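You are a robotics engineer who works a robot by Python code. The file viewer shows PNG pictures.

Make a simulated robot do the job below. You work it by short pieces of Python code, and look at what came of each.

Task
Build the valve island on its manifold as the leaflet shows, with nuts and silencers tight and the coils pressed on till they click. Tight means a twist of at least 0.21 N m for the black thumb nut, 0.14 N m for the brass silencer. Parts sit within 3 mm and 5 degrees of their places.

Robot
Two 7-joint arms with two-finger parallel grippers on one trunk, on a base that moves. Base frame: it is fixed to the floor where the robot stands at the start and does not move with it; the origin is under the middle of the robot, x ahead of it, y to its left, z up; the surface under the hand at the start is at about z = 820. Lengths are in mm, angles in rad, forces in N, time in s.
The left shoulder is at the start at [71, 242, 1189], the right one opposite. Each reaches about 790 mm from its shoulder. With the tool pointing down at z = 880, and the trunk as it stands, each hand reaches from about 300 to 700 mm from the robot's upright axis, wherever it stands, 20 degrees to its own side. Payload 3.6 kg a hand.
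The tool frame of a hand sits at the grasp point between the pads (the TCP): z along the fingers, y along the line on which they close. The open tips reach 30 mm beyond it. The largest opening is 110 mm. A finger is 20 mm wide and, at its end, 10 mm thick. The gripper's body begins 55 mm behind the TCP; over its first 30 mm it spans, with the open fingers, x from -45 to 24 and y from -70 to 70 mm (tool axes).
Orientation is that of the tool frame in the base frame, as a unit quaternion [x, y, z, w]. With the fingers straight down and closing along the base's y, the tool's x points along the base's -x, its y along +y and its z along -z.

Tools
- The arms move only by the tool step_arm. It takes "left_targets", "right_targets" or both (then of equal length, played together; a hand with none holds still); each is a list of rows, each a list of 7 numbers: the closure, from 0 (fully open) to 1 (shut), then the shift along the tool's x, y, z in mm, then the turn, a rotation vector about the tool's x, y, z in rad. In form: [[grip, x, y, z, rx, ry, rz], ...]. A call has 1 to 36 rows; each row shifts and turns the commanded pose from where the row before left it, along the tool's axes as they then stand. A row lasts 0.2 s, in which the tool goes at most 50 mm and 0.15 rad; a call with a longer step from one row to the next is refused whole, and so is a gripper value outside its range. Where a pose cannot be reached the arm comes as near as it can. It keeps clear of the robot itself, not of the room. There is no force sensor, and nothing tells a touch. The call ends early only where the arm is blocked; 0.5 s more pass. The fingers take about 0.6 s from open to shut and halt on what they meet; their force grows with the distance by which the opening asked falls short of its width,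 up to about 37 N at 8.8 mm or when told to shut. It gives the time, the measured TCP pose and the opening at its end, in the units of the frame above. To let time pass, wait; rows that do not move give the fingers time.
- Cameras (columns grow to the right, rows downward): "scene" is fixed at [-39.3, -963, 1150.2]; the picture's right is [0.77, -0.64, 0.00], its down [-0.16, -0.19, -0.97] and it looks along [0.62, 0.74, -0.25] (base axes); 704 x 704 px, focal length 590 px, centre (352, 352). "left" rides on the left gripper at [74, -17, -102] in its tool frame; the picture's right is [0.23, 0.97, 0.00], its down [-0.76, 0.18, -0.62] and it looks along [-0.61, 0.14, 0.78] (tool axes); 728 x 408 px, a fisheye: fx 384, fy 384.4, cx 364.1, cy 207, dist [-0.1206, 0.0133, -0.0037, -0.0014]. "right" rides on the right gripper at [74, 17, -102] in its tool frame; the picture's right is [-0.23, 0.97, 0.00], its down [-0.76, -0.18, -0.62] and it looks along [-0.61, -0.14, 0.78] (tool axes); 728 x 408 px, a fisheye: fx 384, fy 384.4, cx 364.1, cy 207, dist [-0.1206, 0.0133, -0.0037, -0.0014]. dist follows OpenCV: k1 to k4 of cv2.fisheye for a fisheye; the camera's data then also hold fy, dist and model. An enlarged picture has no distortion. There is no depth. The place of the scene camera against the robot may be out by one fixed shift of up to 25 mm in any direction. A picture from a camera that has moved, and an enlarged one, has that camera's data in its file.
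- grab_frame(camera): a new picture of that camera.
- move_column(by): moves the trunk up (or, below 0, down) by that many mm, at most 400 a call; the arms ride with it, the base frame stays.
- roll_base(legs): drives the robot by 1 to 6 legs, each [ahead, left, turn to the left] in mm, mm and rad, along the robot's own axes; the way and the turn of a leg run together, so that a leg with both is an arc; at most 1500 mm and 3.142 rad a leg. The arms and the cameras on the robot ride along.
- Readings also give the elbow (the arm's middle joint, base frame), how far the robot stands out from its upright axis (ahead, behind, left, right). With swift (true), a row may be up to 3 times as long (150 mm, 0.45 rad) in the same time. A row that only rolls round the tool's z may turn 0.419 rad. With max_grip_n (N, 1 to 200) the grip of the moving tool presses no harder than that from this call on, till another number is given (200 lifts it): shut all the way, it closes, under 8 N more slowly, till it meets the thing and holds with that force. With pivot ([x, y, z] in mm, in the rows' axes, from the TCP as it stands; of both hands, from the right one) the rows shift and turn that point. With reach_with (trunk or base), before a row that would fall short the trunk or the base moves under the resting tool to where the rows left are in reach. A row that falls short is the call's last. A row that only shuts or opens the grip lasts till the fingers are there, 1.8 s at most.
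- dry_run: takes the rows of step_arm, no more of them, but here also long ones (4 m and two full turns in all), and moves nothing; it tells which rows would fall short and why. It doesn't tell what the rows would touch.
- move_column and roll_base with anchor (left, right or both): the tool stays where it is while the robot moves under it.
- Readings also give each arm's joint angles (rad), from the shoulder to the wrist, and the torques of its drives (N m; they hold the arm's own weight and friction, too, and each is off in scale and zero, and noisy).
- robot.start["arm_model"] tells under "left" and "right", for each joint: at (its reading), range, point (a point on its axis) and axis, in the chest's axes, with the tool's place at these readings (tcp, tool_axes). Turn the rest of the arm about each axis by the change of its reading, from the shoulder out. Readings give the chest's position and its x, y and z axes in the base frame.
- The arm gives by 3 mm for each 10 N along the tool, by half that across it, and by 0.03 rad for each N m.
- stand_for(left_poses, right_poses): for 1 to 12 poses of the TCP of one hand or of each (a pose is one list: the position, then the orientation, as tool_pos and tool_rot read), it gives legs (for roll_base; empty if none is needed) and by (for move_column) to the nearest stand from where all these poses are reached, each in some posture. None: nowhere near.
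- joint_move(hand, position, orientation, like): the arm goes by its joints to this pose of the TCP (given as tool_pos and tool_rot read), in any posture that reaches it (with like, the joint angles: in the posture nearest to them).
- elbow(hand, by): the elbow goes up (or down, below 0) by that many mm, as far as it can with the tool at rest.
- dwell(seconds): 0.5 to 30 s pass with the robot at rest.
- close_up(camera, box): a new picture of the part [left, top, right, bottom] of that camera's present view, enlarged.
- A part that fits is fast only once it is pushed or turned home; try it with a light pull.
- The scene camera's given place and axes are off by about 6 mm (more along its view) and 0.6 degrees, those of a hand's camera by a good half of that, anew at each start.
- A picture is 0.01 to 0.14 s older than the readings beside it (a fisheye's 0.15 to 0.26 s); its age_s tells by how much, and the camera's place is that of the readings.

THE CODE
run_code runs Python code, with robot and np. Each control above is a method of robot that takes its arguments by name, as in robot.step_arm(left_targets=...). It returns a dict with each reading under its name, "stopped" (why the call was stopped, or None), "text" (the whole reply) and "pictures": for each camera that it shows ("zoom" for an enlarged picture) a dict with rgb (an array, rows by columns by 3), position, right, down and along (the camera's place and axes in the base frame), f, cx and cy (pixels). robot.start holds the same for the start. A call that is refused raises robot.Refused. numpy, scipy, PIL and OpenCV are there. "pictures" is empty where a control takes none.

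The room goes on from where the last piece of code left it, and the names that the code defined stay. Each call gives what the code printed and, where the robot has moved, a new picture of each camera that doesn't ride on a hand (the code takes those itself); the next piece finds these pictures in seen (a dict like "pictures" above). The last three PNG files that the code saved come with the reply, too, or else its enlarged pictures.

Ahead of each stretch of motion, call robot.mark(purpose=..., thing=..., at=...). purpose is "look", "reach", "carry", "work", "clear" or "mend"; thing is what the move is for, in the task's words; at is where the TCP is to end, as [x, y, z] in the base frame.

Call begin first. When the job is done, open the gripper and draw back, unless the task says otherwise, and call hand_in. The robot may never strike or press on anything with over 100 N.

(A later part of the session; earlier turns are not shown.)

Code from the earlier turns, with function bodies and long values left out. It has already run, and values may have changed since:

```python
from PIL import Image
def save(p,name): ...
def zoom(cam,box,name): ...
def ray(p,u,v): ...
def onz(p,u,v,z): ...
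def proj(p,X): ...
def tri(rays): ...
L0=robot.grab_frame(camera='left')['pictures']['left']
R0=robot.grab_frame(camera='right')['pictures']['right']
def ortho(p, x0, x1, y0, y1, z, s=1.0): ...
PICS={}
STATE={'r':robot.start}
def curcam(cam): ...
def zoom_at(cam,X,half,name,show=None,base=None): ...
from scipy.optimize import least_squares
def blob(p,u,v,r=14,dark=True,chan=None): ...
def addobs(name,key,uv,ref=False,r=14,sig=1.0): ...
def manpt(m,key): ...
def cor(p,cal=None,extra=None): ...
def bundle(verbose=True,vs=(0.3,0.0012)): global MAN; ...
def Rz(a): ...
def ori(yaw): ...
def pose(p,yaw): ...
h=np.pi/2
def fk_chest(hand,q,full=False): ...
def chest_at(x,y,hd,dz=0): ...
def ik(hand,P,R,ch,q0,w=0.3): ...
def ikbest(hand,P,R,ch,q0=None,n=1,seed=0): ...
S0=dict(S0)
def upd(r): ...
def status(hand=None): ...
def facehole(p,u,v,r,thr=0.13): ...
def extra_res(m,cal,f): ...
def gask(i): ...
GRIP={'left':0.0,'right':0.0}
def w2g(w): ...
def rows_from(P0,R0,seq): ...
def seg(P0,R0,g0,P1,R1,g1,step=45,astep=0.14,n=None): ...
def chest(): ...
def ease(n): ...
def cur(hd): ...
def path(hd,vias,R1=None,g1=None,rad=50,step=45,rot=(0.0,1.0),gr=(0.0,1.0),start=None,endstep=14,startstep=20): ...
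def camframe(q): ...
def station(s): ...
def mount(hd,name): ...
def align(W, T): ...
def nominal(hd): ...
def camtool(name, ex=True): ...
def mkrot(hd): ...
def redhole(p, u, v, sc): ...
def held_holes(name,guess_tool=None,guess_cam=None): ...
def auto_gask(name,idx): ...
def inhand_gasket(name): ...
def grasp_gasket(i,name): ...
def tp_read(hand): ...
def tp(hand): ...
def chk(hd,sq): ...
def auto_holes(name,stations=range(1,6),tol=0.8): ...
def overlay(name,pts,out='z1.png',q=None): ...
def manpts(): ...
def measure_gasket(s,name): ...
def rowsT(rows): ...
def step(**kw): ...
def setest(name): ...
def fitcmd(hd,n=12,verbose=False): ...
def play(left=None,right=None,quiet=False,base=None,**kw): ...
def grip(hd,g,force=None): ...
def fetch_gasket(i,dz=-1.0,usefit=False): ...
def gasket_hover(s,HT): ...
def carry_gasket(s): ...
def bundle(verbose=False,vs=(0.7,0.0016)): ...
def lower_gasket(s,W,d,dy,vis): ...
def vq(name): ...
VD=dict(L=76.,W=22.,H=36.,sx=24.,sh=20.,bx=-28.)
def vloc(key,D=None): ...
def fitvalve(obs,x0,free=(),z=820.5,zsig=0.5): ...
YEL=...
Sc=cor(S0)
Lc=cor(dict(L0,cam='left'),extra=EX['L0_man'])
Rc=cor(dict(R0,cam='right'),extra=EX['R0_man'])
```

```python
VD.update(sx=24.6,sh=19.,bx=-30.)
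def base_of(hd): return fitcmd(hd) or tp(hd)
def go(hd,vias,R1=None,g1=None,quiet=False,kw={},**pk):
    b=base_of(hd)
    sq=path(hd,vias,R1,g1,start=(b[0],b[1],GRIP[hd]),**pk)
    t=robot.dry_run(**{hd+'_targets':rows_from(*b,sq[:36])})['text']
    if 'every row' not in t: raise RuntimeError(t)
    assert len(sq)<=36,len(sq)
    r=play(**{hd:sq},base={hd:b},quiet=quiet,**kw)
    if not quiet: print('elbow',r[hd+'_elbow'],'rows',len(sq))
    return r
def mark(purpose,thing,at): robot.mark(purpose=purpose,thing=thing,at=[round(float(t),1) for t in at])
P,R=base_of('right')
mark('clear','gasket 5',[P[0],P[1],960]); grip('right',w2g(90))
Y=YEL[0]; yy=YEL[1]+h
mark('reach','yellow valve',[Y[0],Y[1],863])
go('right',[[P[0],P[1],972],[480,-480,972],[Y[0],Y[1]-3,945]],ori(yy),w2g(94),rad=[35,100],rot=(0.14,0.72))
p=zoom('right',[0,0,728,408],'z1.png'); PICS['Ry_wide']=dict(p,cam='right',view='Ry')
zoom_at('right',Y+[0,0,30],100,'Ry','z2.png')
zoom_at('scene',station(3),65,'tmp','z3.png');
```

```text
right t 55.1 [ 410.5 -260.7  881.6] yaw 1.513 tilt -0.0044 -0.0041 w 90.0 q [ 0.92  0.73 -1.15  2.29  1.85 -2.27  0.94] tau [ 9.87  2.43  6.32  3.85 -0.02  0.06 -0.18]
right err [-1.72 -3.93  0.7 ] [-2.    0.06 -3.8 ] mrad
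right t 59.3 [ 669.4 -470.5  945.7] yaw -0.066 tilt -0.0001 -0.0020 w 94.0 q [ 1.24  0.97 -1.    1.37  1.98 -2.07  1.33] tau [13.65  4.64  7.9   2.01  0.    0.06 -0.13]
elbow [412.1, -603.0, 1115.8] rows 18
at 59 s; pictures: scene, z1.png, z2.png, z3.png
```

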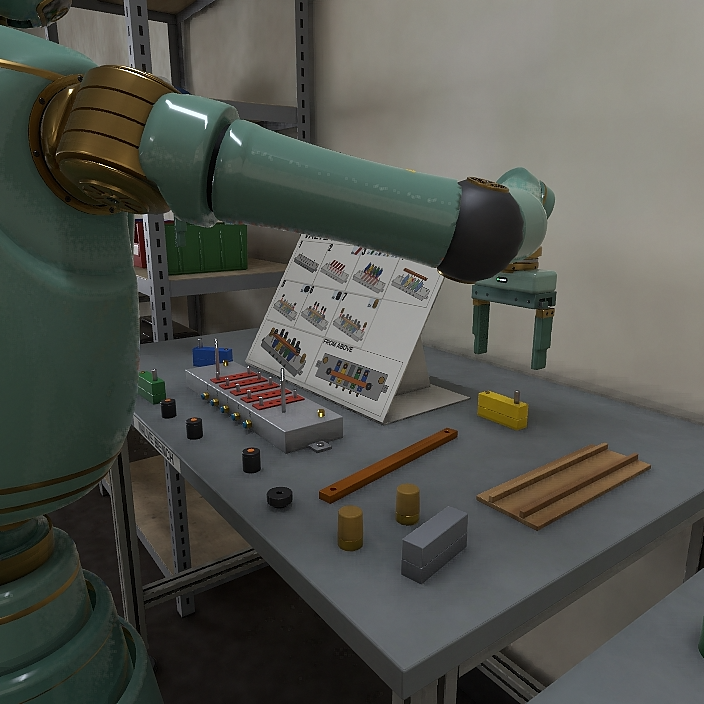

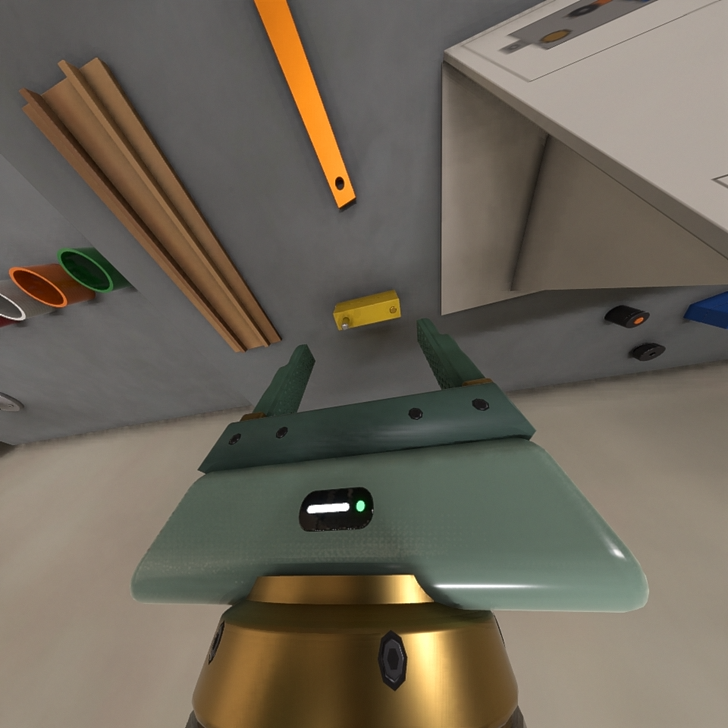

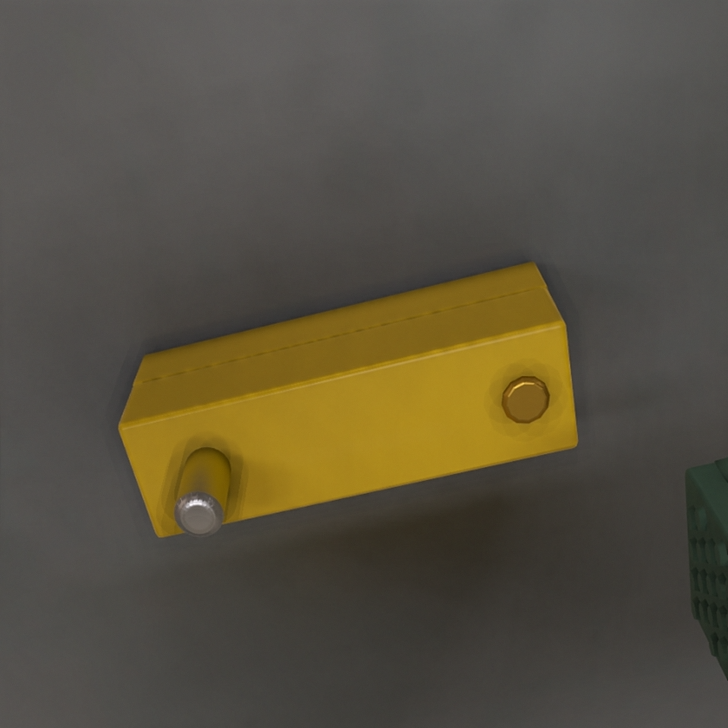

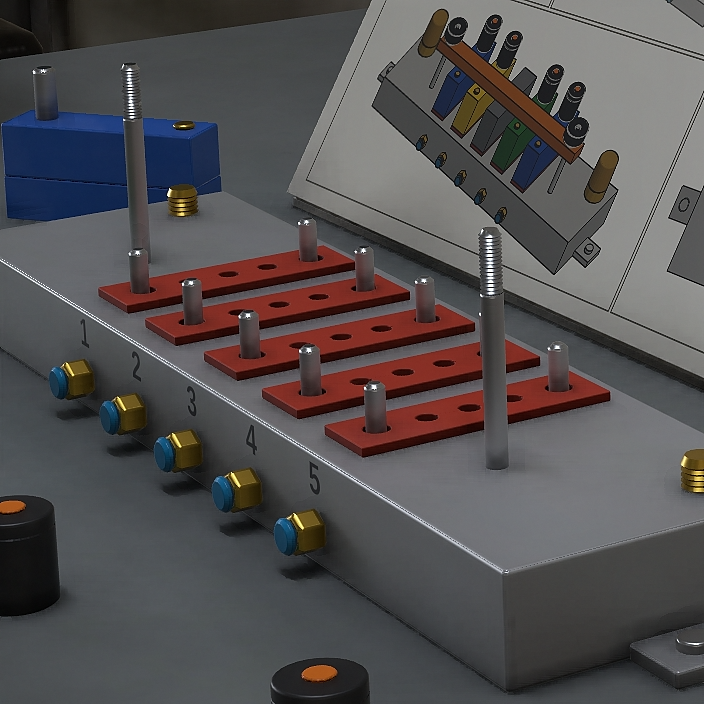

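```python
q=vq('Ry_wide')
print('coil',onz(q,639,320,848.5),onz(q,617,314,820.5),'nut',onz(q,651,352,836))
print('blue2',onz(q,684,316,820.5),onz(q,696,300,820.5))
print('foot',onz(q,442,315,822),onz(q,443,62,822),'fin',onz(q,512,290,823))
YEL=fitvalve([('Ry',(-1,-1,1),(566,321)),('Ry',(1,-1,1),(118,427)),('Ry',(1,1,1),(158,538)),('Ry',(-1,1,1),(579,446)),('Ry',(-1,-1,0),(535,262)),('Ry',(1,-1,0),(143,355)),('Ry','stem',(198.5,516)),('Ry','btn',(526,400)),
 ('S_yel',(-1,-1,1),(180,264)),('S_yel',(1,-1,1),(421,347)),('S_yel',(1,1,1),(482,328)),('S_yel',(-1,1,1),(238,247)),('S_yel',(-1,-1,0),(172,397)),('S_yel',(1,-1,0),(414,489)),('S_yel',(1,1,0),(472,468)),('S_yel','stem',(414,247)),('S_yel','btn',(233,256))],[671,-465,-1.6],('L','W','H','sx','sh','bx'),zsig=3)
print(camtool('Ry',False)[0],base_of('right')[0])
print(fitcmd('right',verbose=True)[0])
p=zoom('right',[640,100,728,220],'z1.png'); PICS['Ry_behind']=dict(p,cam='right',view='Ry')
```

```text
coil [ 781.55 -141.51  848.5 ] [ 787.55 -134.16  820.5 ] nut [863.12 -70.44 836.  ]
blue2 [819.16 -42.08 820.5 ] [795.13 -45.15 820.5 ]
foot [ 716.05 -367.37  822.  ] [ 524.23 -362.75  822.  ] fin [ 707.71 -282.9   823.  ]
pose [ 671.98 -462.82] yaw -1.6420 z 820.95 {'L': 76.1, 'W': 21.52, 'H': 35.43, 'sx': 25.26, 'sh': 18.96, 'bx': -30.11} res [-0.41  0.99  0.35 -1.21  0.15 -0.68 -0.76  0.13 -1.01 -0.68  0.59  0.08  1.01  0.58 -0.03  0.1  -1.31 -1.98  2.37  0.27  0.86  1.07 -0.48 -0.84
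 -0.95 -1.78 -1.42  0.01 -0.39  1.    1.42  0.38 -0.31  0.59  0.22]
[ 669.81 -467.87  946.48] [ 670.92 -466.91  945.09]
[[   1.47    1.12   -0.33   -2.97    4.01    0.77  417.   -185.2   882.9 ]
 [   0.48    0.29    1.3    -2.01   -0.97   -0.35  614.74 -636.59  862.5 ]
 [   1.      1.33    0.45   -3.      1.58   -2.58  615.27 -635.54  861.66]
 [  -1.44    0.03    0.7     0.59    0.63    0.11  411.39 -222.11  899.03]
 [   0.77   -1.29    0.72    3.61    1.25    0.91  414.4  -223.1   884.  ]
 [  -0.53   -1.29    0.72    0.78    1.33    0.91  413.1  -223.1   884.  ]
 [  -0.42   -0.19   -0.92   -3.77    3.44    0.27  659.54 -638.19  861.15]
 [   0.25   -0.4    -0.66    2.64    1.14    1.71  660.2  -638.4   861.4 ]
 [   0.03    0.6    -0.62    2.28   -3.17   -3.97  410.97 -260.22  897.38]
 [   0.42    0.36   -1.66    3.26   -2.2     1.22  411.   -260.8   881.4 ]
 [  -0.08    0.46   -1.46    3.26   -2.2     1.22  410.5  -260.7   881.6 ]
 [  -1.52   -3.59    0.61   -2.25    0.56   -3.42  669.4  -470.5   945.7 ]]
[ 670.92 -466.91  945.09]
at 59 s; pictures: z1.png
```

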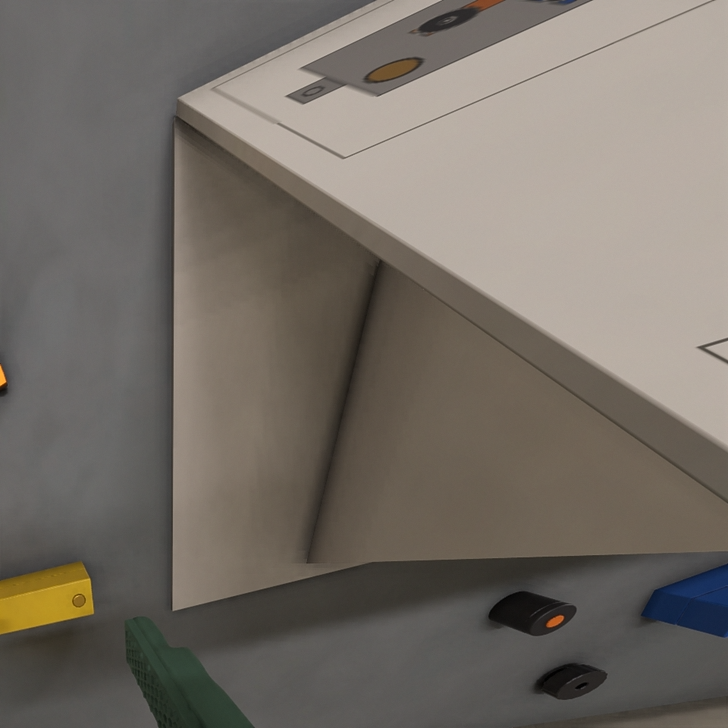

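```python
setest('Ry'); VD.update(sx=25.,W=21.6,H=35.6,L=75.8)
Y=YEL[0]; yy=YEL[1]+h+0.003
mark('reach','yellow valve',[Y[0],Y[1],863])
go('right',[[Y[0]+0.3,Y[1]+0.3,905],[Y[0]+0.3,Y[1]+0.3,863]],ori(yy),w2g(92),rad=20)
grip('right',1.0,25)
p=zoom_at('right',Y+[0,0,25],175,'Ry2','z1.png'); setest('Ry2')
zoom_at('scene',Y+[0,0,25],58,'S_tmp','z2.png');
def vcorners(): return [(a,b,c) for a in(-1,1) for b in(-1,1) for c in(0,1)]+['stem','btn']
def vpts(V): return [V[0]+Rz(V[1]).apply(vloc(k)) for k in vcorners()]
overlay('Ry2',vpts(YEL))
```

```text
right err [-0.48 -1.08  1.  ] [-6.07 -1.79 -3.82] mrad
right t 61.3 [ 671.8 -463.6  864. ] yaw -0.072 tilt -0.0022 -0.0059 w 92.5 q [ 1.09  0.9  -0.99  1.28  1.78 -1.85  1.19] tau [14.07  5.94  7.54  2.86  0.09  0.02 -0.13]
elbow [411.9, -585.1, 1078.5] rows 4
right t 64.7 [ 672.9 -463.4  864.5] yaw -0.068 tilt -0.0002 -0.0060 w 0.1 q [ 1.09  0.9  -0.99  1.27  1.78 -1.85  1.19] tau [14.45  5.13  7.35  2.57  0.04  0.04 -0.14]
at 65 s; pictures: scene, z2.png, z1.png
```

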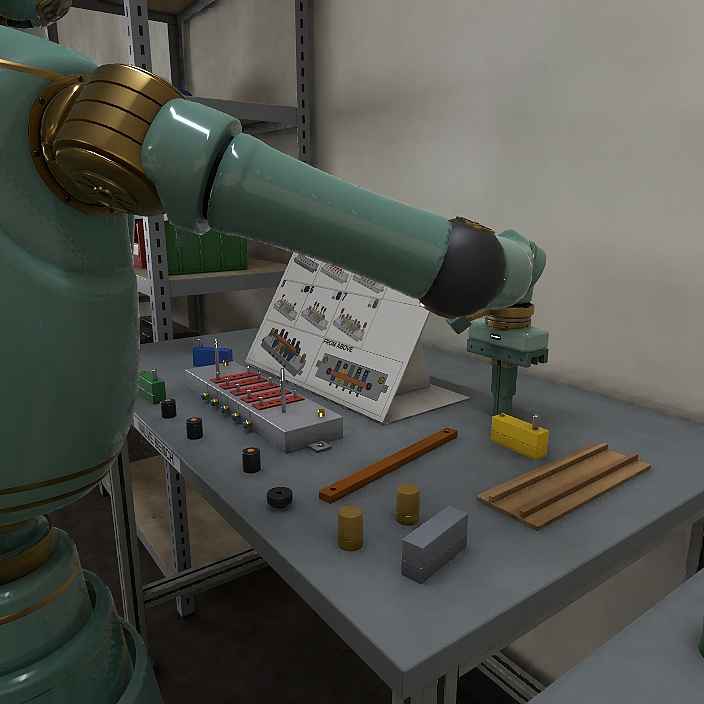

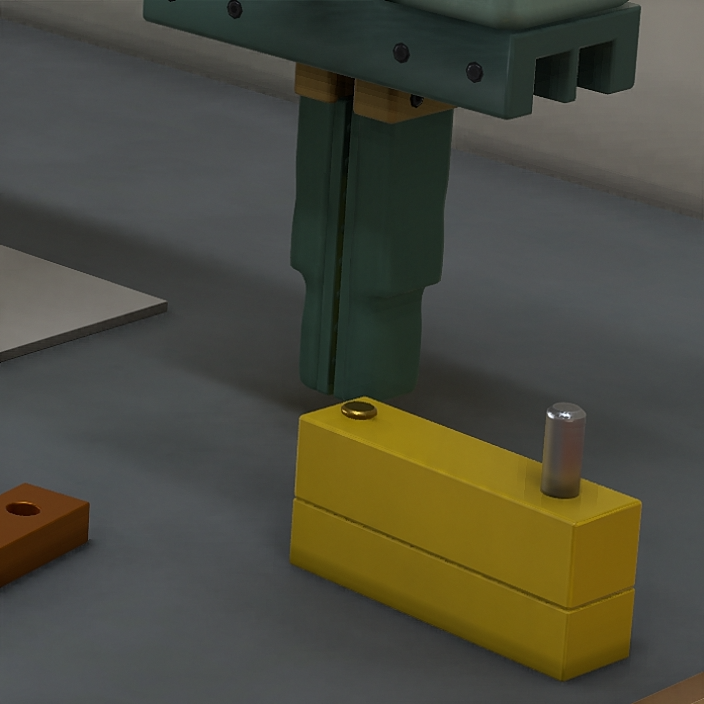

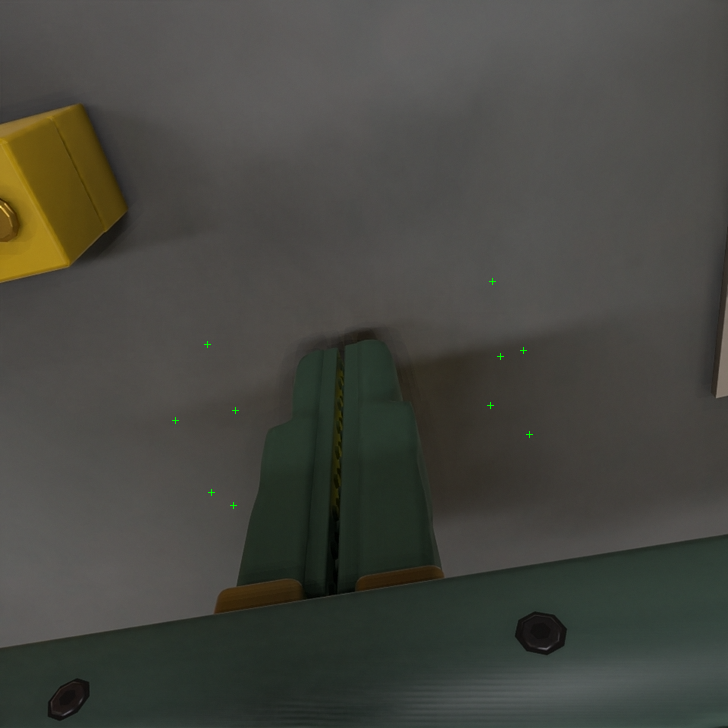

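```python
print(STATE['r']['text'])
p=zoom('right',[0,0,728,408],'z2.png'); PICS['Ry2_wide']=dict(p,cam='right',view='Ry2')
YEL=fitvalve([('S_tmp',(-1,-1,1),(299,416)),('S_tmp',(1,-1,1),(573,525)),('S_tmp',(1,1,1),(641,502)),('S_tmp',(-1,1,1),(364,397)),('S_tmp',(-1,-1,0),(290,562)),('S_tmp',(1,-1,0),(564,681)),('S_tmp',(1,1,0),(630,656)),('S_tmp','stem',(566,408)),('S_tmp','btn',(359,408)),
 ('Ry2',(-1,1,1),(70,266)),('Ry2',(-1,-1,1),(5,141)),('Ry2',(-1,1,0),(128,211)),('Ry2',(-1,-1,0),(79,103))],[625,-550,-1.6],(),zsig=1)
zoom_at('scene',[600,-580,830],75,'S_tmp2','z3.png')
overlay('Ry2_wide',vpts(YEL))
```

```text
time: 64.7
left_tool_pos: [421.0, 189.8, 1080.8]
left_tool_rot: [-0.294, 0.956, 0.001, 0.0]
left_grip_width: 110.0
left_joint angles: [2.283, 0.927, -2.042, 1.88, -1.81, 1.778, -2.499]
left_joint torques: [12.6, -2.3, 7.27, -0.83, 0.06, -0.04, -0.09]
left_elbow: [165.1, 329.5, 1289.0]
right_tool_pos: [672.9, -463.4, 864.5]
right_tool_rot: [0.034, 0.999, -0.003, 0.0]
right_grip_width: 0.1
right_joint angles: [1.094, 0.901, -0.993, 1.274, 1.782, -1.852, 1.189]
right_joint torques: [14.45, 5.13, 7.35, 2.57, 0.04, 0.04, -0.14]
right_elbow: [411.9, -585.1, 1078.5]
right joints allow a turn about the tool's z of: [1.745, -4.189]
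trunk travel left (down, up): [-305.0, 459.0]
robot x, y, heading: [43.4, -194.5, 0.264]
stands out: [598.0, 293.0, 551.0, 544.0]
chest position: [94.9, -182.4, 1192.2]
chest axes: [[0.9565, 0.254, -0.1436], [-0.2566, 0.9665, 0.0], [0.1388, 0.0368, 0.9896]]
pose [ 606.8  -537.99] yaw -1.6734 z 821.32 {} res [ 1.57 -2.18  2.1  -1.53  2.34 -0.78  3.61 -2.19  1.04 -0.1  -2.52  1.31 -0.89  1.89  0.67 -0.06  2.48  0.42  0.21 -0.45 -0.41 -4.22  0.66 -2.66
  4.89 -0.65  1.23]
at 65 s; pictures: z2.png, z3.png, z1.png
```

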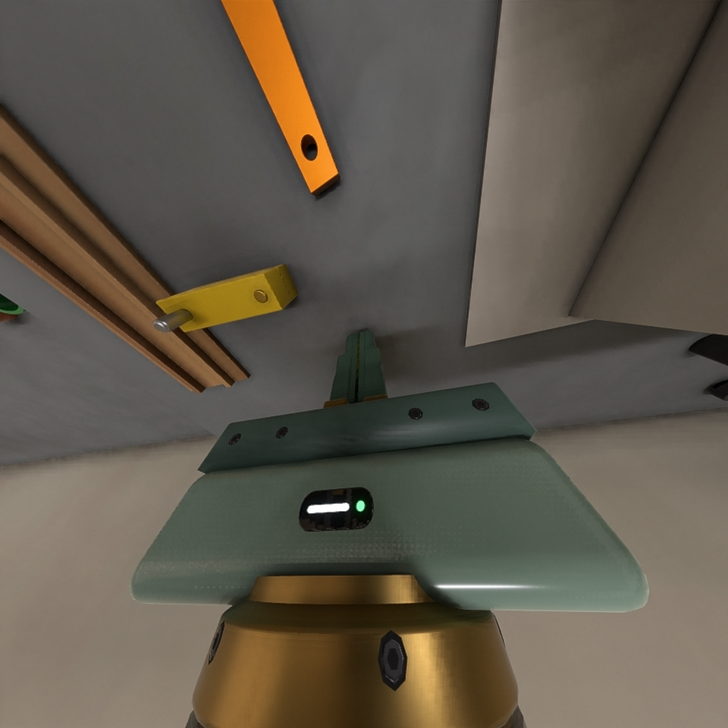

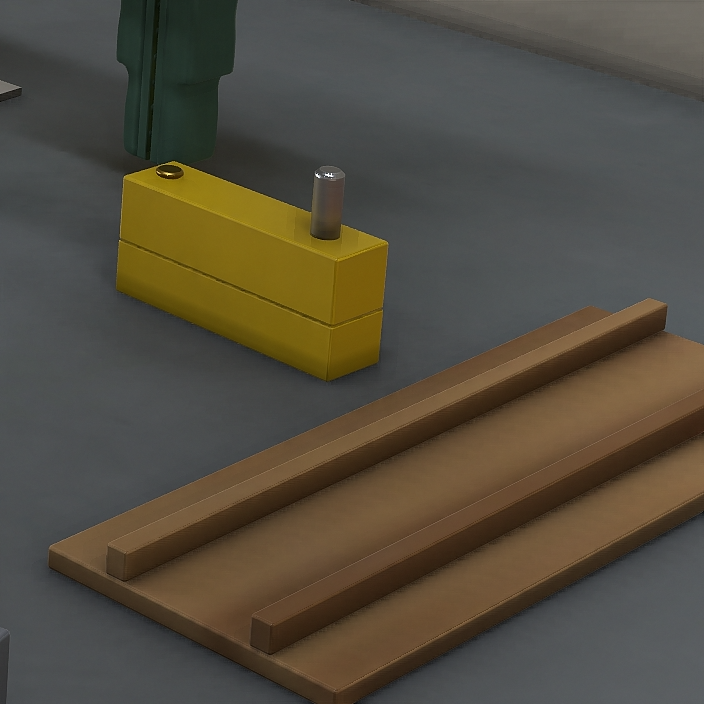

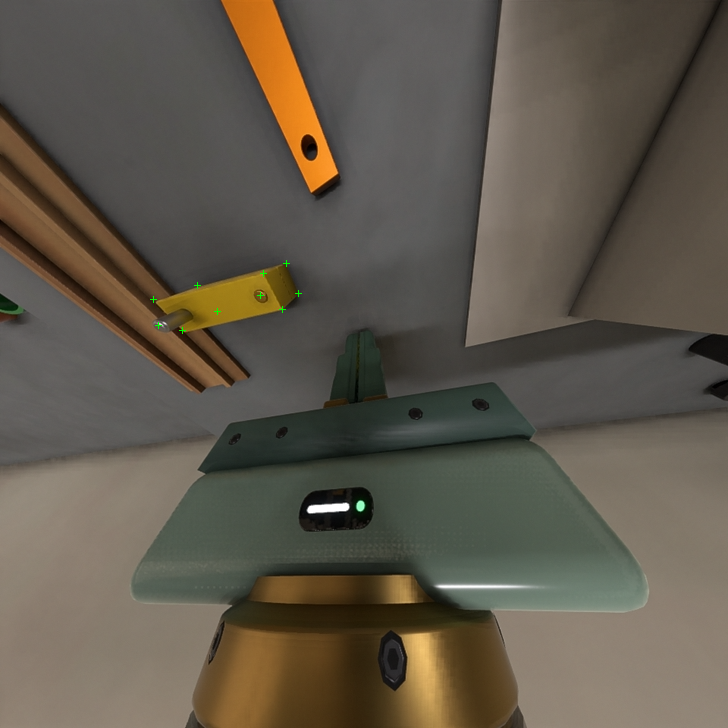

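```python
Y=YEL[0]; yy=YEL[1]+h+0.005; P,R=base_of('right')
mark('mend','yellow valve',[Y[0],Y[1],863])
go('right',[[P[0]-8,P[1]-8,925],[Y[0],Y[1],925],[Y[0],Y[1],863]],ori(yy),w2g(94),rad=28,gr=(0,0.4),step=30)
p=zoom_at('right',Y+[0,0,25],175,'Ry3'); setest('Ry3')
overlay('Ry3',vpts(YEL))
```

```text
right err [ 1.6  -0.51 -0.3 ] [ 0.1   2.   -6.39] mrad
right t 66.7 [ 608.4 -538.5  862.7] yaw -0.104 tilt 0.0020 -0.0001 w 94.4 q [ 0.92  1.21 -0.97  1.54  1.83 -1.7   1.15] tau [10.46  8.62  7.89  1.81 -0.01  0.1  -0.1 ]
elbow [348.9, -657.4, 1107.6] rows 8
at 67 s; pictures: scene, z1.png
```

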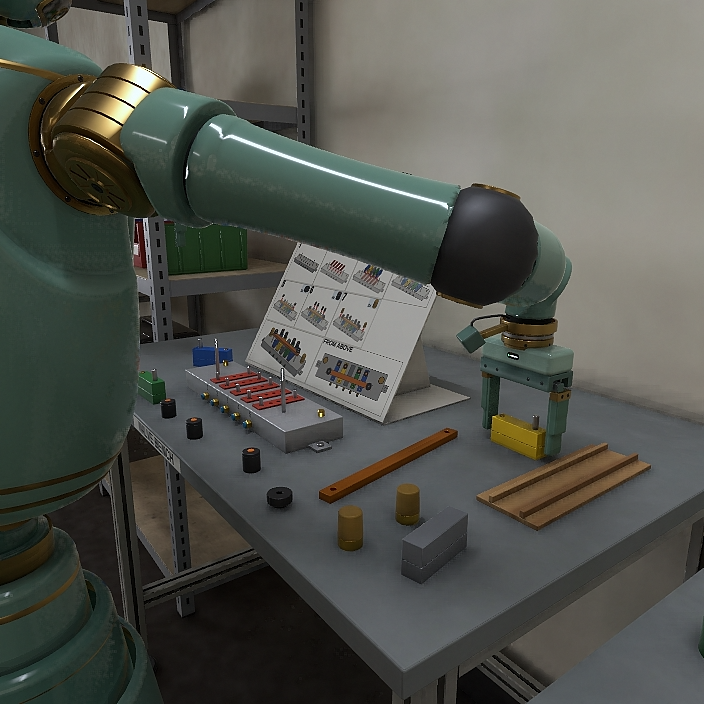

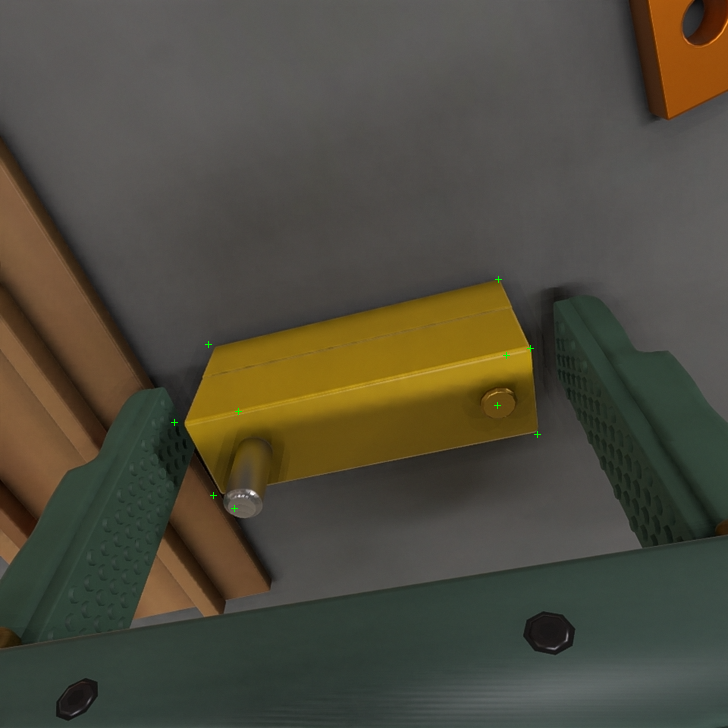

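```python
mark('reach','yellow valve',tp('right')[0])
grip('right',1.0,25)
p=zoom_at('right',Y+[0,0,25],130,'Ry4','z1.png'); setest('Ry4')
zoom_at('scene',Y+[0,0,25],58,'S_tmp','z2.png');
```

```text
right t 68.2 [ 606.7 -539.2  862.2] yaw -0.102 tilt -0.0002 -0.0040 w 75.9 q [ 0.92  1.21 -0.97  1.55  1.83 -1.69  1.15] tau [10.76  8.74  8.31  1.48  0.13  0.   -0.17]
at 68 s; pictures: scene, z1.png, z2.png
```

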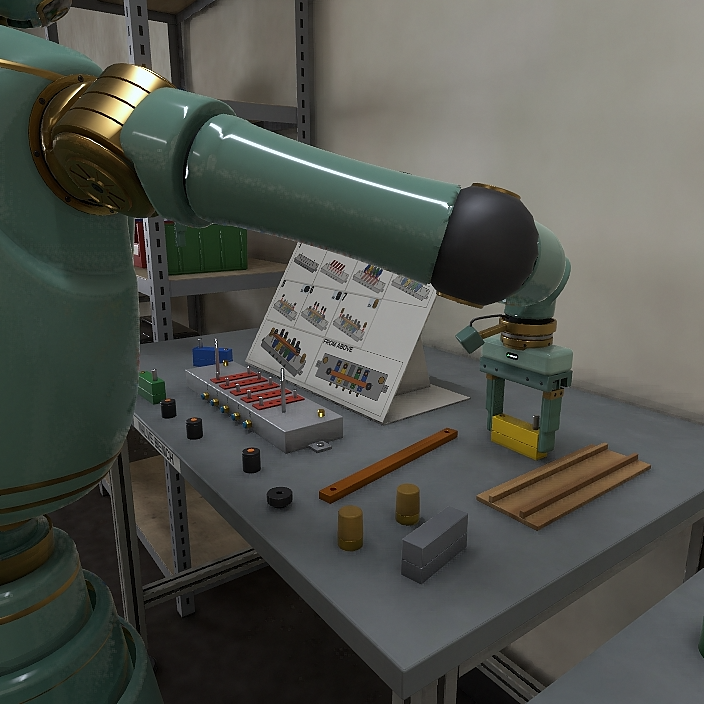

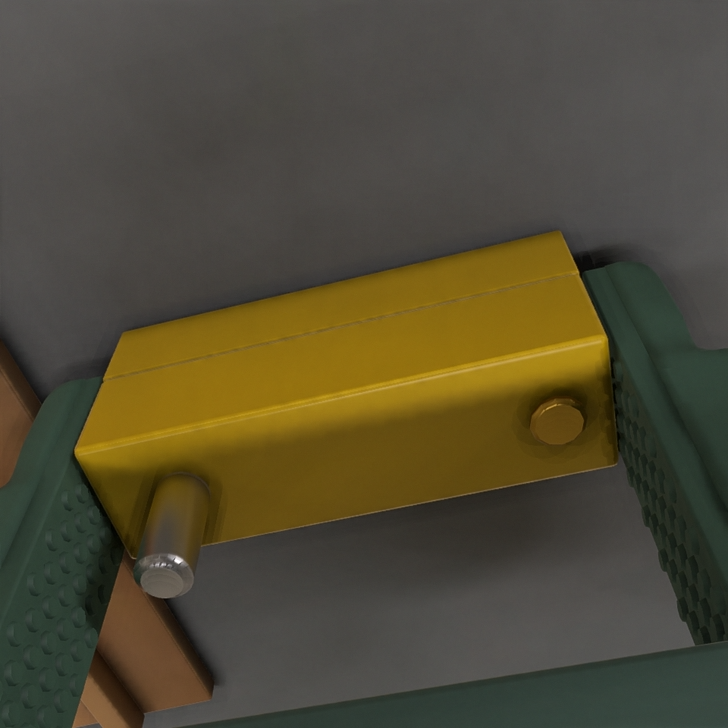

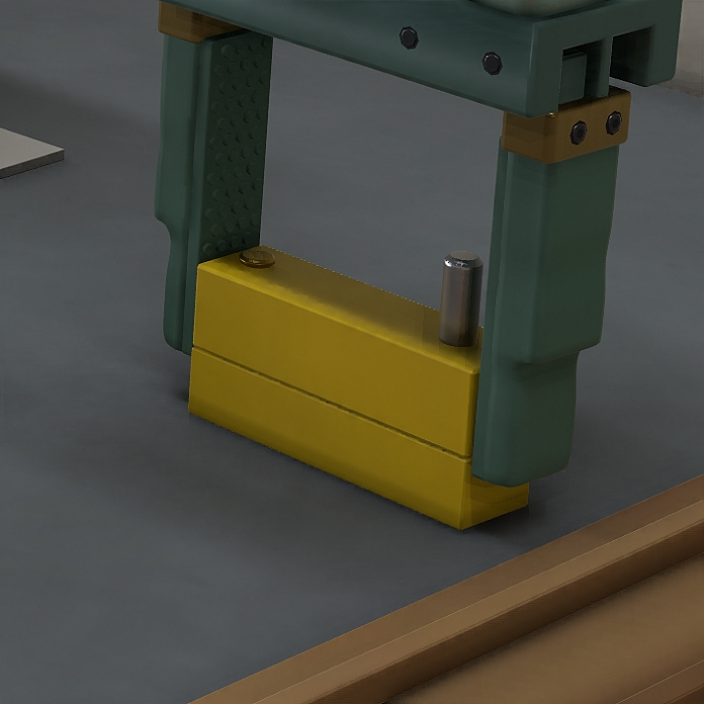

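```python
obs=[('Ry4',(-1,-1,1),(608,337)),('Ry4',(1,-1,1),(75,453)),('Ry4',(1,1,1),(132,559)),('Ry4',(-1,1,1),(617,465)),('Ry4',(-1,-1,0),(561,231)),('Ry4',(1,-1,0),(124,332)),('Ry4','stem',(161,582)),('Ry4','btn',(557,423))]
obsS=[('S_tmp',(-1,-1,1),(197,265)),('S_tmp',(1,-1,1),(476,370)),('S_tmp',(-1,-1,0),(188,413)),('S_tmp',(1,-1,0),(461,530)),('S_tmp',(1,1,0),(528,505)),('S_tmp','stem',(463,256)),('S_tmp','btn',(257,256))]
A=fitvalve(obs,[607,-538,-1.67],('W','H','sx','sh','bx'),zsig=10)
B=fitvalve(obsS,[607,-538,-1.67],('H','sh'),zsig=10)
B=fitvalve(obsS,[607,-538,-1.67],('L','H','sh'),zsig=0.1)
C=fitvalve(obs+obsS,[607,-538,-1.67],('L','W','H','sx','sh','bx'),zsig=10)
P,R=camtool('Ry4'); print(P,R.inv().apply(A[0]-P),R.inv().apply(C[0]-P),base_of('right')[0])
bundle(True)
```

```text
pose [ 607.8 -538.8] yaw -1.6612 z 821.18 {'W': 21.38, 'H': 35.64, 'sx': 25.41, 'sh': 19.18, 'bx': -29.85} res [-0.7   1.15 -0.78 -0.89  0.63 -0.21  1.78 -0.06 -0.86 -0.08  0.07  0.42  0.   -0.   -0.08 -0.38  0.1 ]
pose [ 612.34 -534.38] yaw -1.6478 z 818.32 {'H': 36.19, 'sh': 18.89} res [ 0.03 -1.66 -0.6   0.17 -0.58 -0.27  0.64  0.11 -1.55  0.02  1.87  0.16  0.16  1.44 -0.33]
pose [ 608.17 -537.17] yaw -1.6502 z 820.50 {'L': 75.4, 'H': 35.9, 'sh': 18.83} res [-0.06 -1.71 -0.87  0.45 -0.65 -0.53  0.39  0.21 -1.17  0.03  2.48  0.21 -0.19  1.13 -0.04]
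pose [ 607.15 -538.52] yaw -1.6615 z 821.50 {'L': 75.32, 'W': 21.28, 'H': 35.93, 'sx': 25.0, 'sh': 19.06, 'bx': -29.8} res [-0.16 -0.54 -0.75 -2.5   0.77 -1.39  2.26 -1.26 -1.   -2.78  0.73 -2.42  1.89 -1.81  1.42 -1.98  3.85 -3.97  0.93 -0.99  3.19 -2.38  2.12 -0.69
  0.7  -0.15  4.92 -2.26  4.05 -0.55  0.15]
[ 607.9  -538.42  863.  ] [ 0.1  -0.31 41.82] [ 0.77 -0.1  41.5 ] [ 607.09 -538.26  862.88]
{'x': ((415.86), (0.52)), 'y': ((-184.84), (0.45)), 'z': ((852.87), (1.93)), 'yaw': ((-0.0629), (0.0018)), 'pitch': ((38.01), (0.03)), 'hs': ((13.0), (0.02)), 'ps': ((28.0), (0.06)), 'ph': ((15.58), (0.13)), 'so': ((111.97), (0.19)), 'sh': ((63.87), (0.23)), 'sx': ((-12.05), (0.15)), 'nx': ((30.0), (50.0)), 'ny': ((150.0), (50.0)), 'nh': ((12.0), (50.0))}
left [-0.11  0.29 -2.2 ] [1.18 1.94 3.31] sd [1.27 1.66 1.78] [3.16 2.68 2.21]
right [ 1.62 -2.42  0.16] [3.8  0.7  5.73] sd [0.55 1.25 1.52] [1.53 1.48 1.7 ]
scene [ 5.84  2.59 15.03] [-0.52 -4.68 -1.26] sd [1.29 2.07 0.85] [1.07 1.84 1.  ]
{'R0_man': 0.32, 'L0_man': 0.75, 'S_man': 0.29, 'R1_man': 0.04, 'L1_man': 0.09, 'S_rack': 0.16, 'R1_rack': 0.23, 'R0_rack': 0.22, 'R2_rack': 0.14, 'R3_rack': 0.25, 'R4_rack': 0.13, 'R5': 0.65, 'R6': 0.7, 'S_n2': 1.17, 'Rg2': 0.13, 'Rh2': 0.22, 'Rs2': 0.08, 'Rs2_1': 0.07, 'Rs2_2': 0.16, 'Rg3': 0.19, 'Rh3': 0.28, 'Rs3': 0.17, 'Rg4': 0.25, 'Rh4': 0.24, 'Rs4': 0.25, 'Rg5': 0.1, 'Rs5': 0.28}
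at 68 s; pictures: none, as the robot has not moved
```

```python
def inhand(V,name):
    P,R=camtool(name); return R.inv().apply(V[0]-P),(R.inv()*Rz(V[1]))
HV,HR=inhand(A,'Ry4'); print(HV,HR.apply([1,0,0]))
def valve_target(s,hz,yaw):
    R=ori(MAN['yaw']+yaw); return station(s)+[0,0,hz]-R.apply(HV),R
Ph,Rh=valve_target(2,MAN['ph']+3.5,h); P,R=base_of('right')
mark('carry','yellow valve',valve_target(2,3,h)[0])
go('right',[P+[0,0,70],[470,-460,982],[Ph[0],Ph[1],982],Ph],Rh,rad=[40,120,35],rot=(0.08,0.82),endstep=8)
p=zoom_at('right',station(2)+[0,-15,25],185,'Rv2'); overlay('Rv2',manpts())
zoom_at('scene',station(2)+[0,0,20],58,'S_tmp','z2.png');
```

```text
[ 0.1  -0.31 41.82] [-0.01 -1.    0.  ]
right err [ 0.45  0.49 -1.16] [ 1.46  1.37 -2.15] mrad
right t 72.0 [ 418.4 -146.3  912.6] yaw 1.506 tilt -0.0014 0.0015 w 75.9 q [ 1.13  0.35 -1.25  2.03  2.01 -2.4   1.17] tau [13.15 -0.61  7.12  3.42  0.01  0.06 -0.1 ]
elbow [444.6, -426.6, 1030.9] rows 17
at 72 s; pictures: scene, z1.png, z2.png
```

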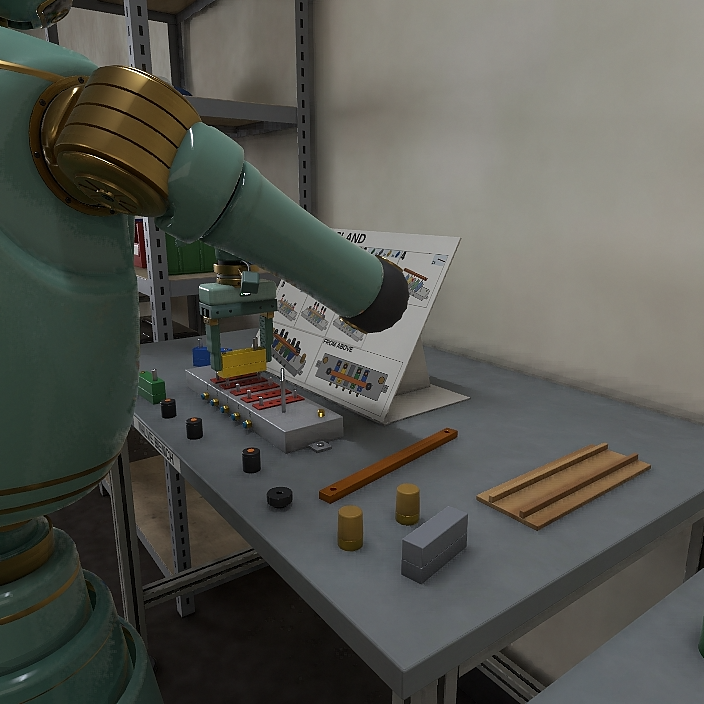

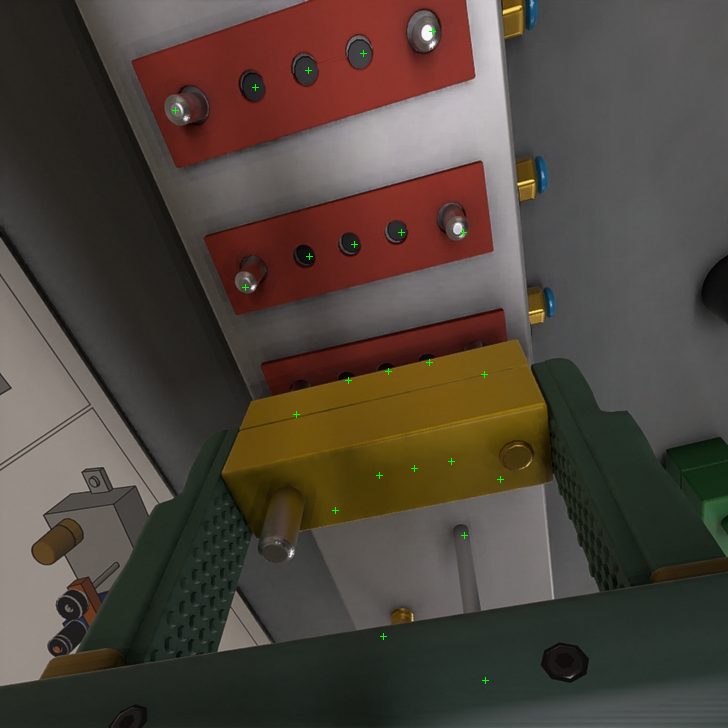

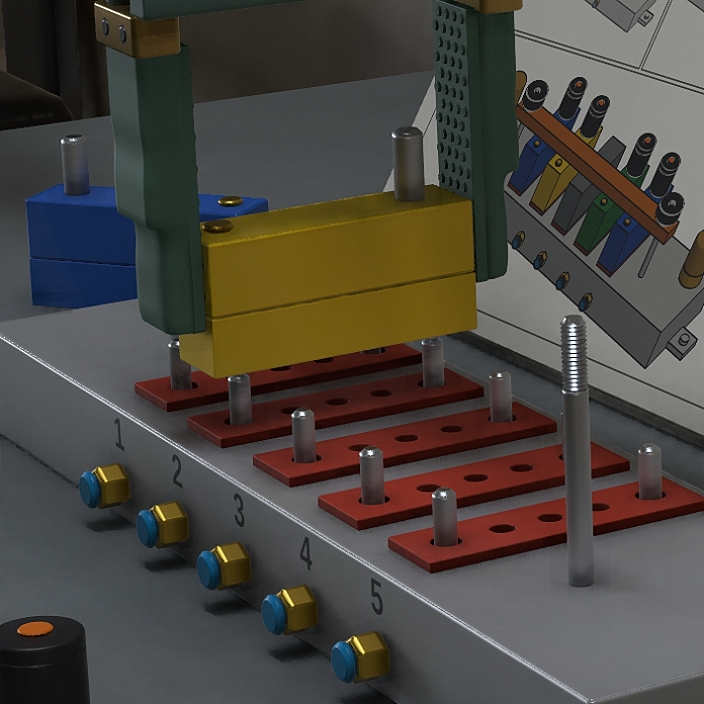

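```python
def pinobs(name,d,sig=1.2):
    for key,uv in d.items(): addobs(name,key if isinstance(key[0],str) else ('p',)+key,uv,sig=sig)
def held_pts(name):
    P,R=camtool(name); return [P+R.apply(HV+HR.apply(vloc(k))) for k in vcorners()]
def measure_valve(s,name):
    bundle(); setest(name); P,R=camtool(name); X=P+R.apply(HV); d=station(s)-X
    ax=(R*HR).apply([1,0,0]); dy=(MAN['yaw']-np.arctan2(ax[1],ax[0])+h)%np.pi-h
    print('shift',d,'yaw',round(dy,4),'EX',EX[name][:3],'E',P-base_of(PICS[name]['cam'])[0]); overlay(name,manpts()+held_pts(name)); return d,dy
pinobs('Rv2',{(3,-1):(457.5,229),(4,-1):(427.5,32.5),(3,1):(245,281.5),(4,1):(176.5,109.5),('sb',1):(461.5,533)})
d,dy=measure_valve(2,'Rv2')
```

```text
shift [  0.57  -2.09 -20.43] yaw -0.0097 EX [-0.64  0.25  2.35] E [-0.62  1.78  1.13]
at 72 s; pictures: z1.png
```

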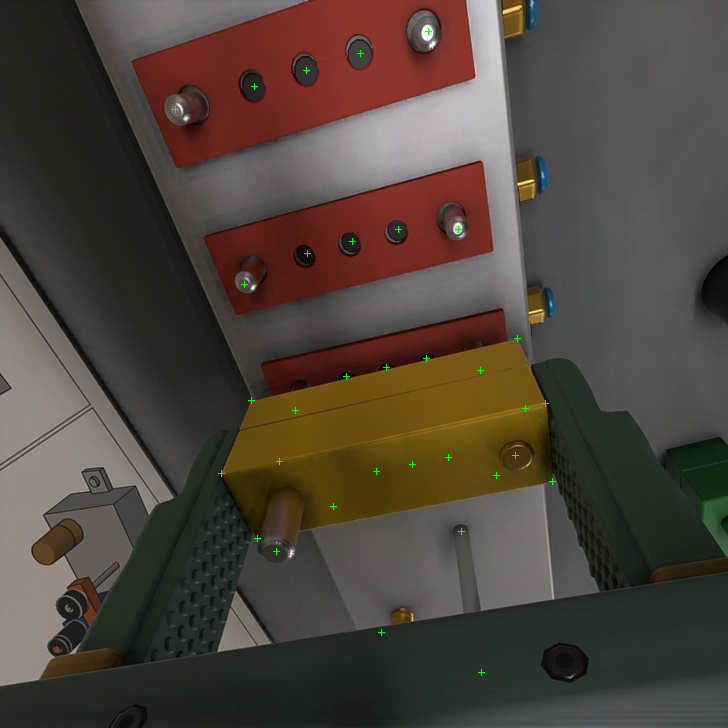

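```python
p=zoom_at('right',station(2)+[0,-15,25],185,'Rv2b'); p0=PICS['Rv2']
print(p['position'],p0['position'],p['cx'],p0['cx'],p['age_s'],p0['age_s'])
for uv in [(427.5,32.5),(457.5,229)]:
    print(blob(p,*uv,r=10,dark=False),blob(p0,*uv,r=10,dark=False))
im=np.hstack([p0['rgb'][0:330,120:520],p['rgb'][0:330,120:520]]); Image.fromarray(im).resize((1600,660),Image.LANCZOS).save('z1.png')
# cross-check with the scene camera
B=fitvalve([('S_tmp',(-1,-1,0),(214,376)),('S_tmp',(1,-1,0),(476,329)),('S_tmp',(1,-1,1),(472,199)),('S_tmp',(-1,-1,1),(208,240)),('S_tmp',(-1,1,0),(180,360)),('S_tmp','stem',(407,131)),('S_tmp','btn',(218,226))],[418,-147,-0.06],(),z=872,zsig=0.5)
print(station(2)); overlay('S_tmp',manpts()+held_pts('Rv2'),'z2.png')
```

```text
[ 396.  -217.9 1014.5] [ 396.  -217.9 1014.5] 396.3 396.3 0.207 0.207
[427.42  32.88] [427.39  32.87]
[457.85 228.28] [457.84 228.28]
pose [ 417.55 -144.99] yaw -0.0533 z 871.75 {} res [ 0.81  1.83  1.19 -1.08  0.29  0.41 -0.94  3.63 -0.51 -1.92 -0.27 -2.05 -0.52 -1.56 -0.74]
[ 418.31 -146.85  852.77]
at 72 s; pictures: z1.png, z2.png
```

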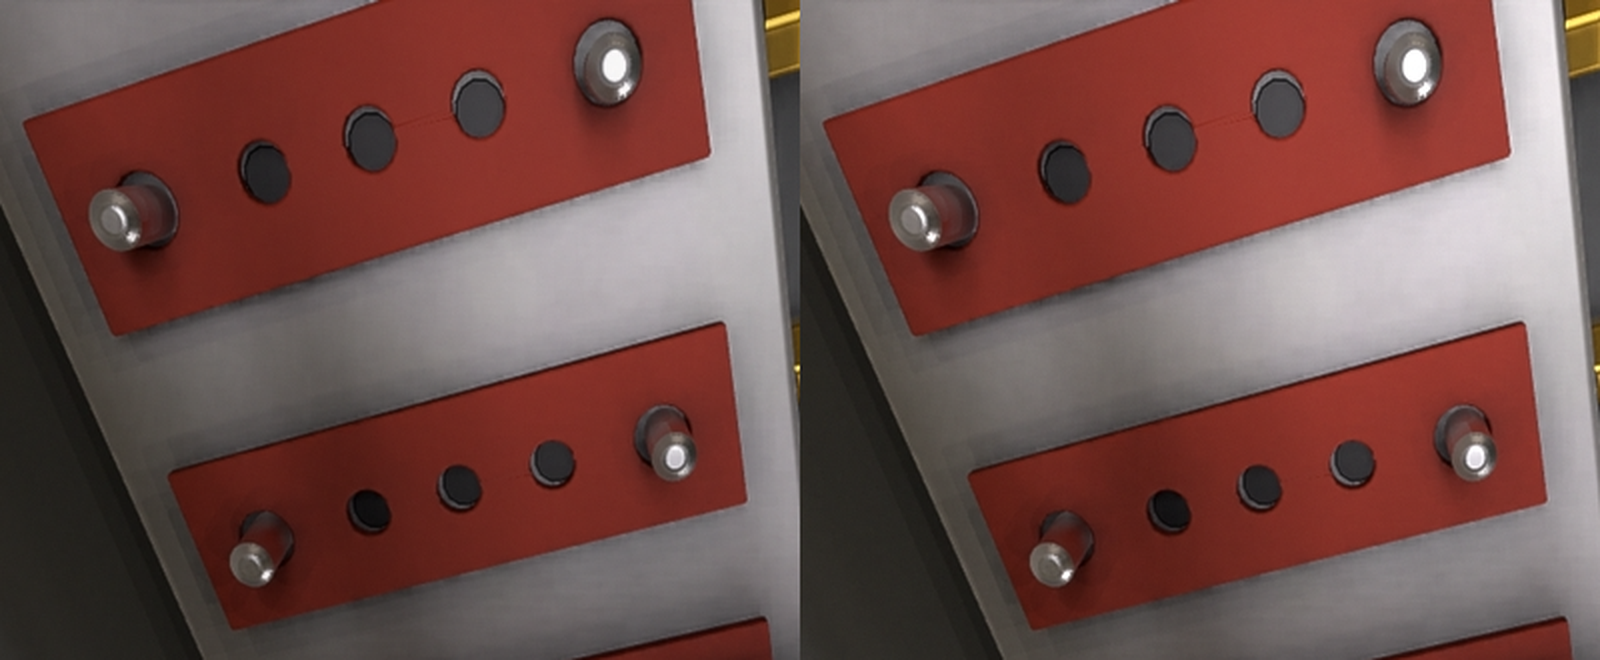

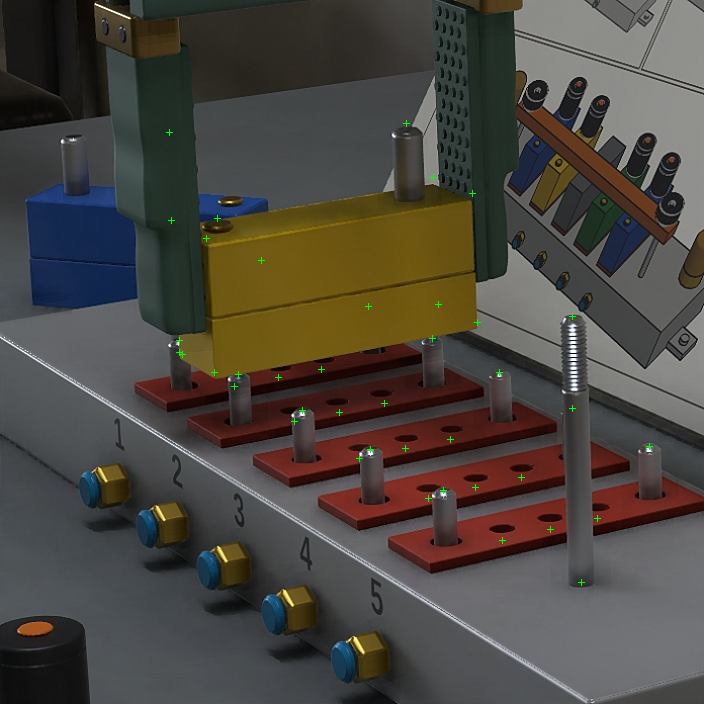

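```python
b=base_of('right'); P,R=b; print(P)
Pt=np.array([P[0]+0.1,P[1]-1.0,P[2]]); Rn=Rz(-0.002)*R
play(right=[(Pt+[0,0,z],Rn,1.0) for z in (-2,-5,-8,-8)],base={'right':b})
p=zoom_at('right',station(2)+[0,-15,25],185,'Rv2c'); overlay('Rv2c',manpts()+held_pts('Rv2c')); print(camtool('Rv2c')[0])
zoom_at('scene',station(2)+[0,0,20],58,'S_tmp');overlay('S_tmp',manpts()+held_pts('Rv2c'),'z2.png')
```

```text
[ 417.92 -146.48  913.9 ]
right err [-0.32 -0.22 -0.8 ] [ 1.12 -1.22 -1.35] mrad
right t 72.9 [ 417.7 -147.7  905.1] yaw 1.504 tilt -0.0015 -0.0014 w 75.9 q [ 1.11  0.36 -1.24  2.02  1.98 -2.39  1.15] tau [12.38 -0.72  7.29  3.83  0.19  0.1  -0.15]
[ 417.85 -147.1   904.49]
at 73 s; pictures: scene, z1.png, z2.png
```

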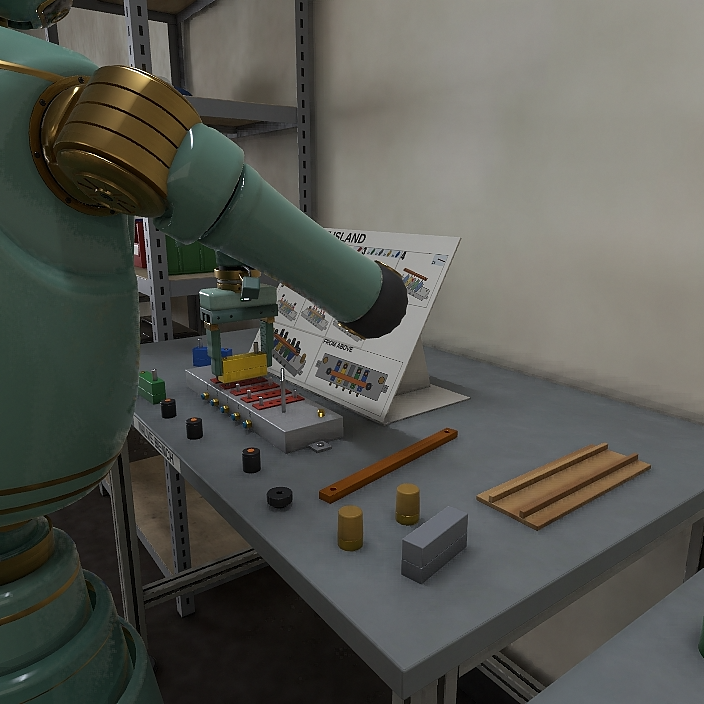

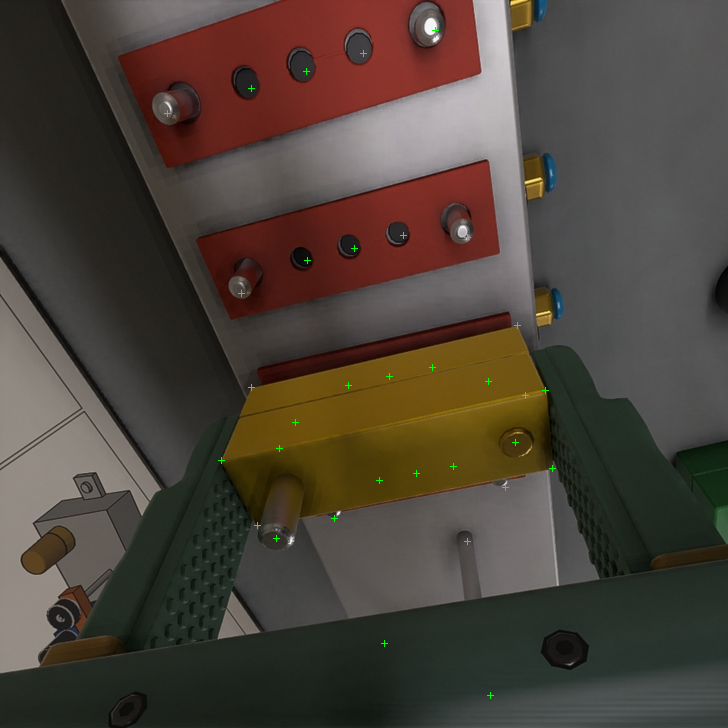

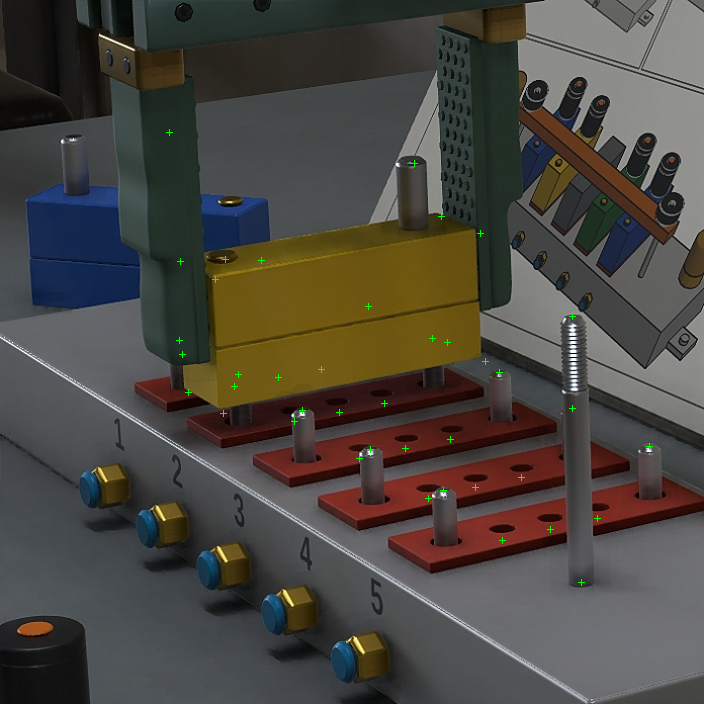

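```python
b=base_of('right'); P,R=b
zt=MAN['z']+3+HV[2]-0.7; print(P,zt)
play(right=[(np.array([P[0],P[1],z]),R,1.0) for z in (P[2]-5,zt,zt)],base={'right':b})
zoom_at('scene',station(2)+[0,0,20],58,'S_tmp','z2.png');
```

```text
[ 418.11 -147.39  905.76] 896.8934417407327
right err [ 0.39 -1.51  0.71] [ 2.74  3.38 -1.07] mrad
right t 73.6 [ 418.5 -148.9  897.6] yaw 1.504 tilt -0.0027 0.0029 w 75.9 q [ 1.06  0.35 -1.23  2.01  1.95 -2.4   1.13] tau [12.53 -1.23  6.2   2.73 -0.03 -0.08 -0.2 ]
at 74 s; pictures: scene, z2.png
```

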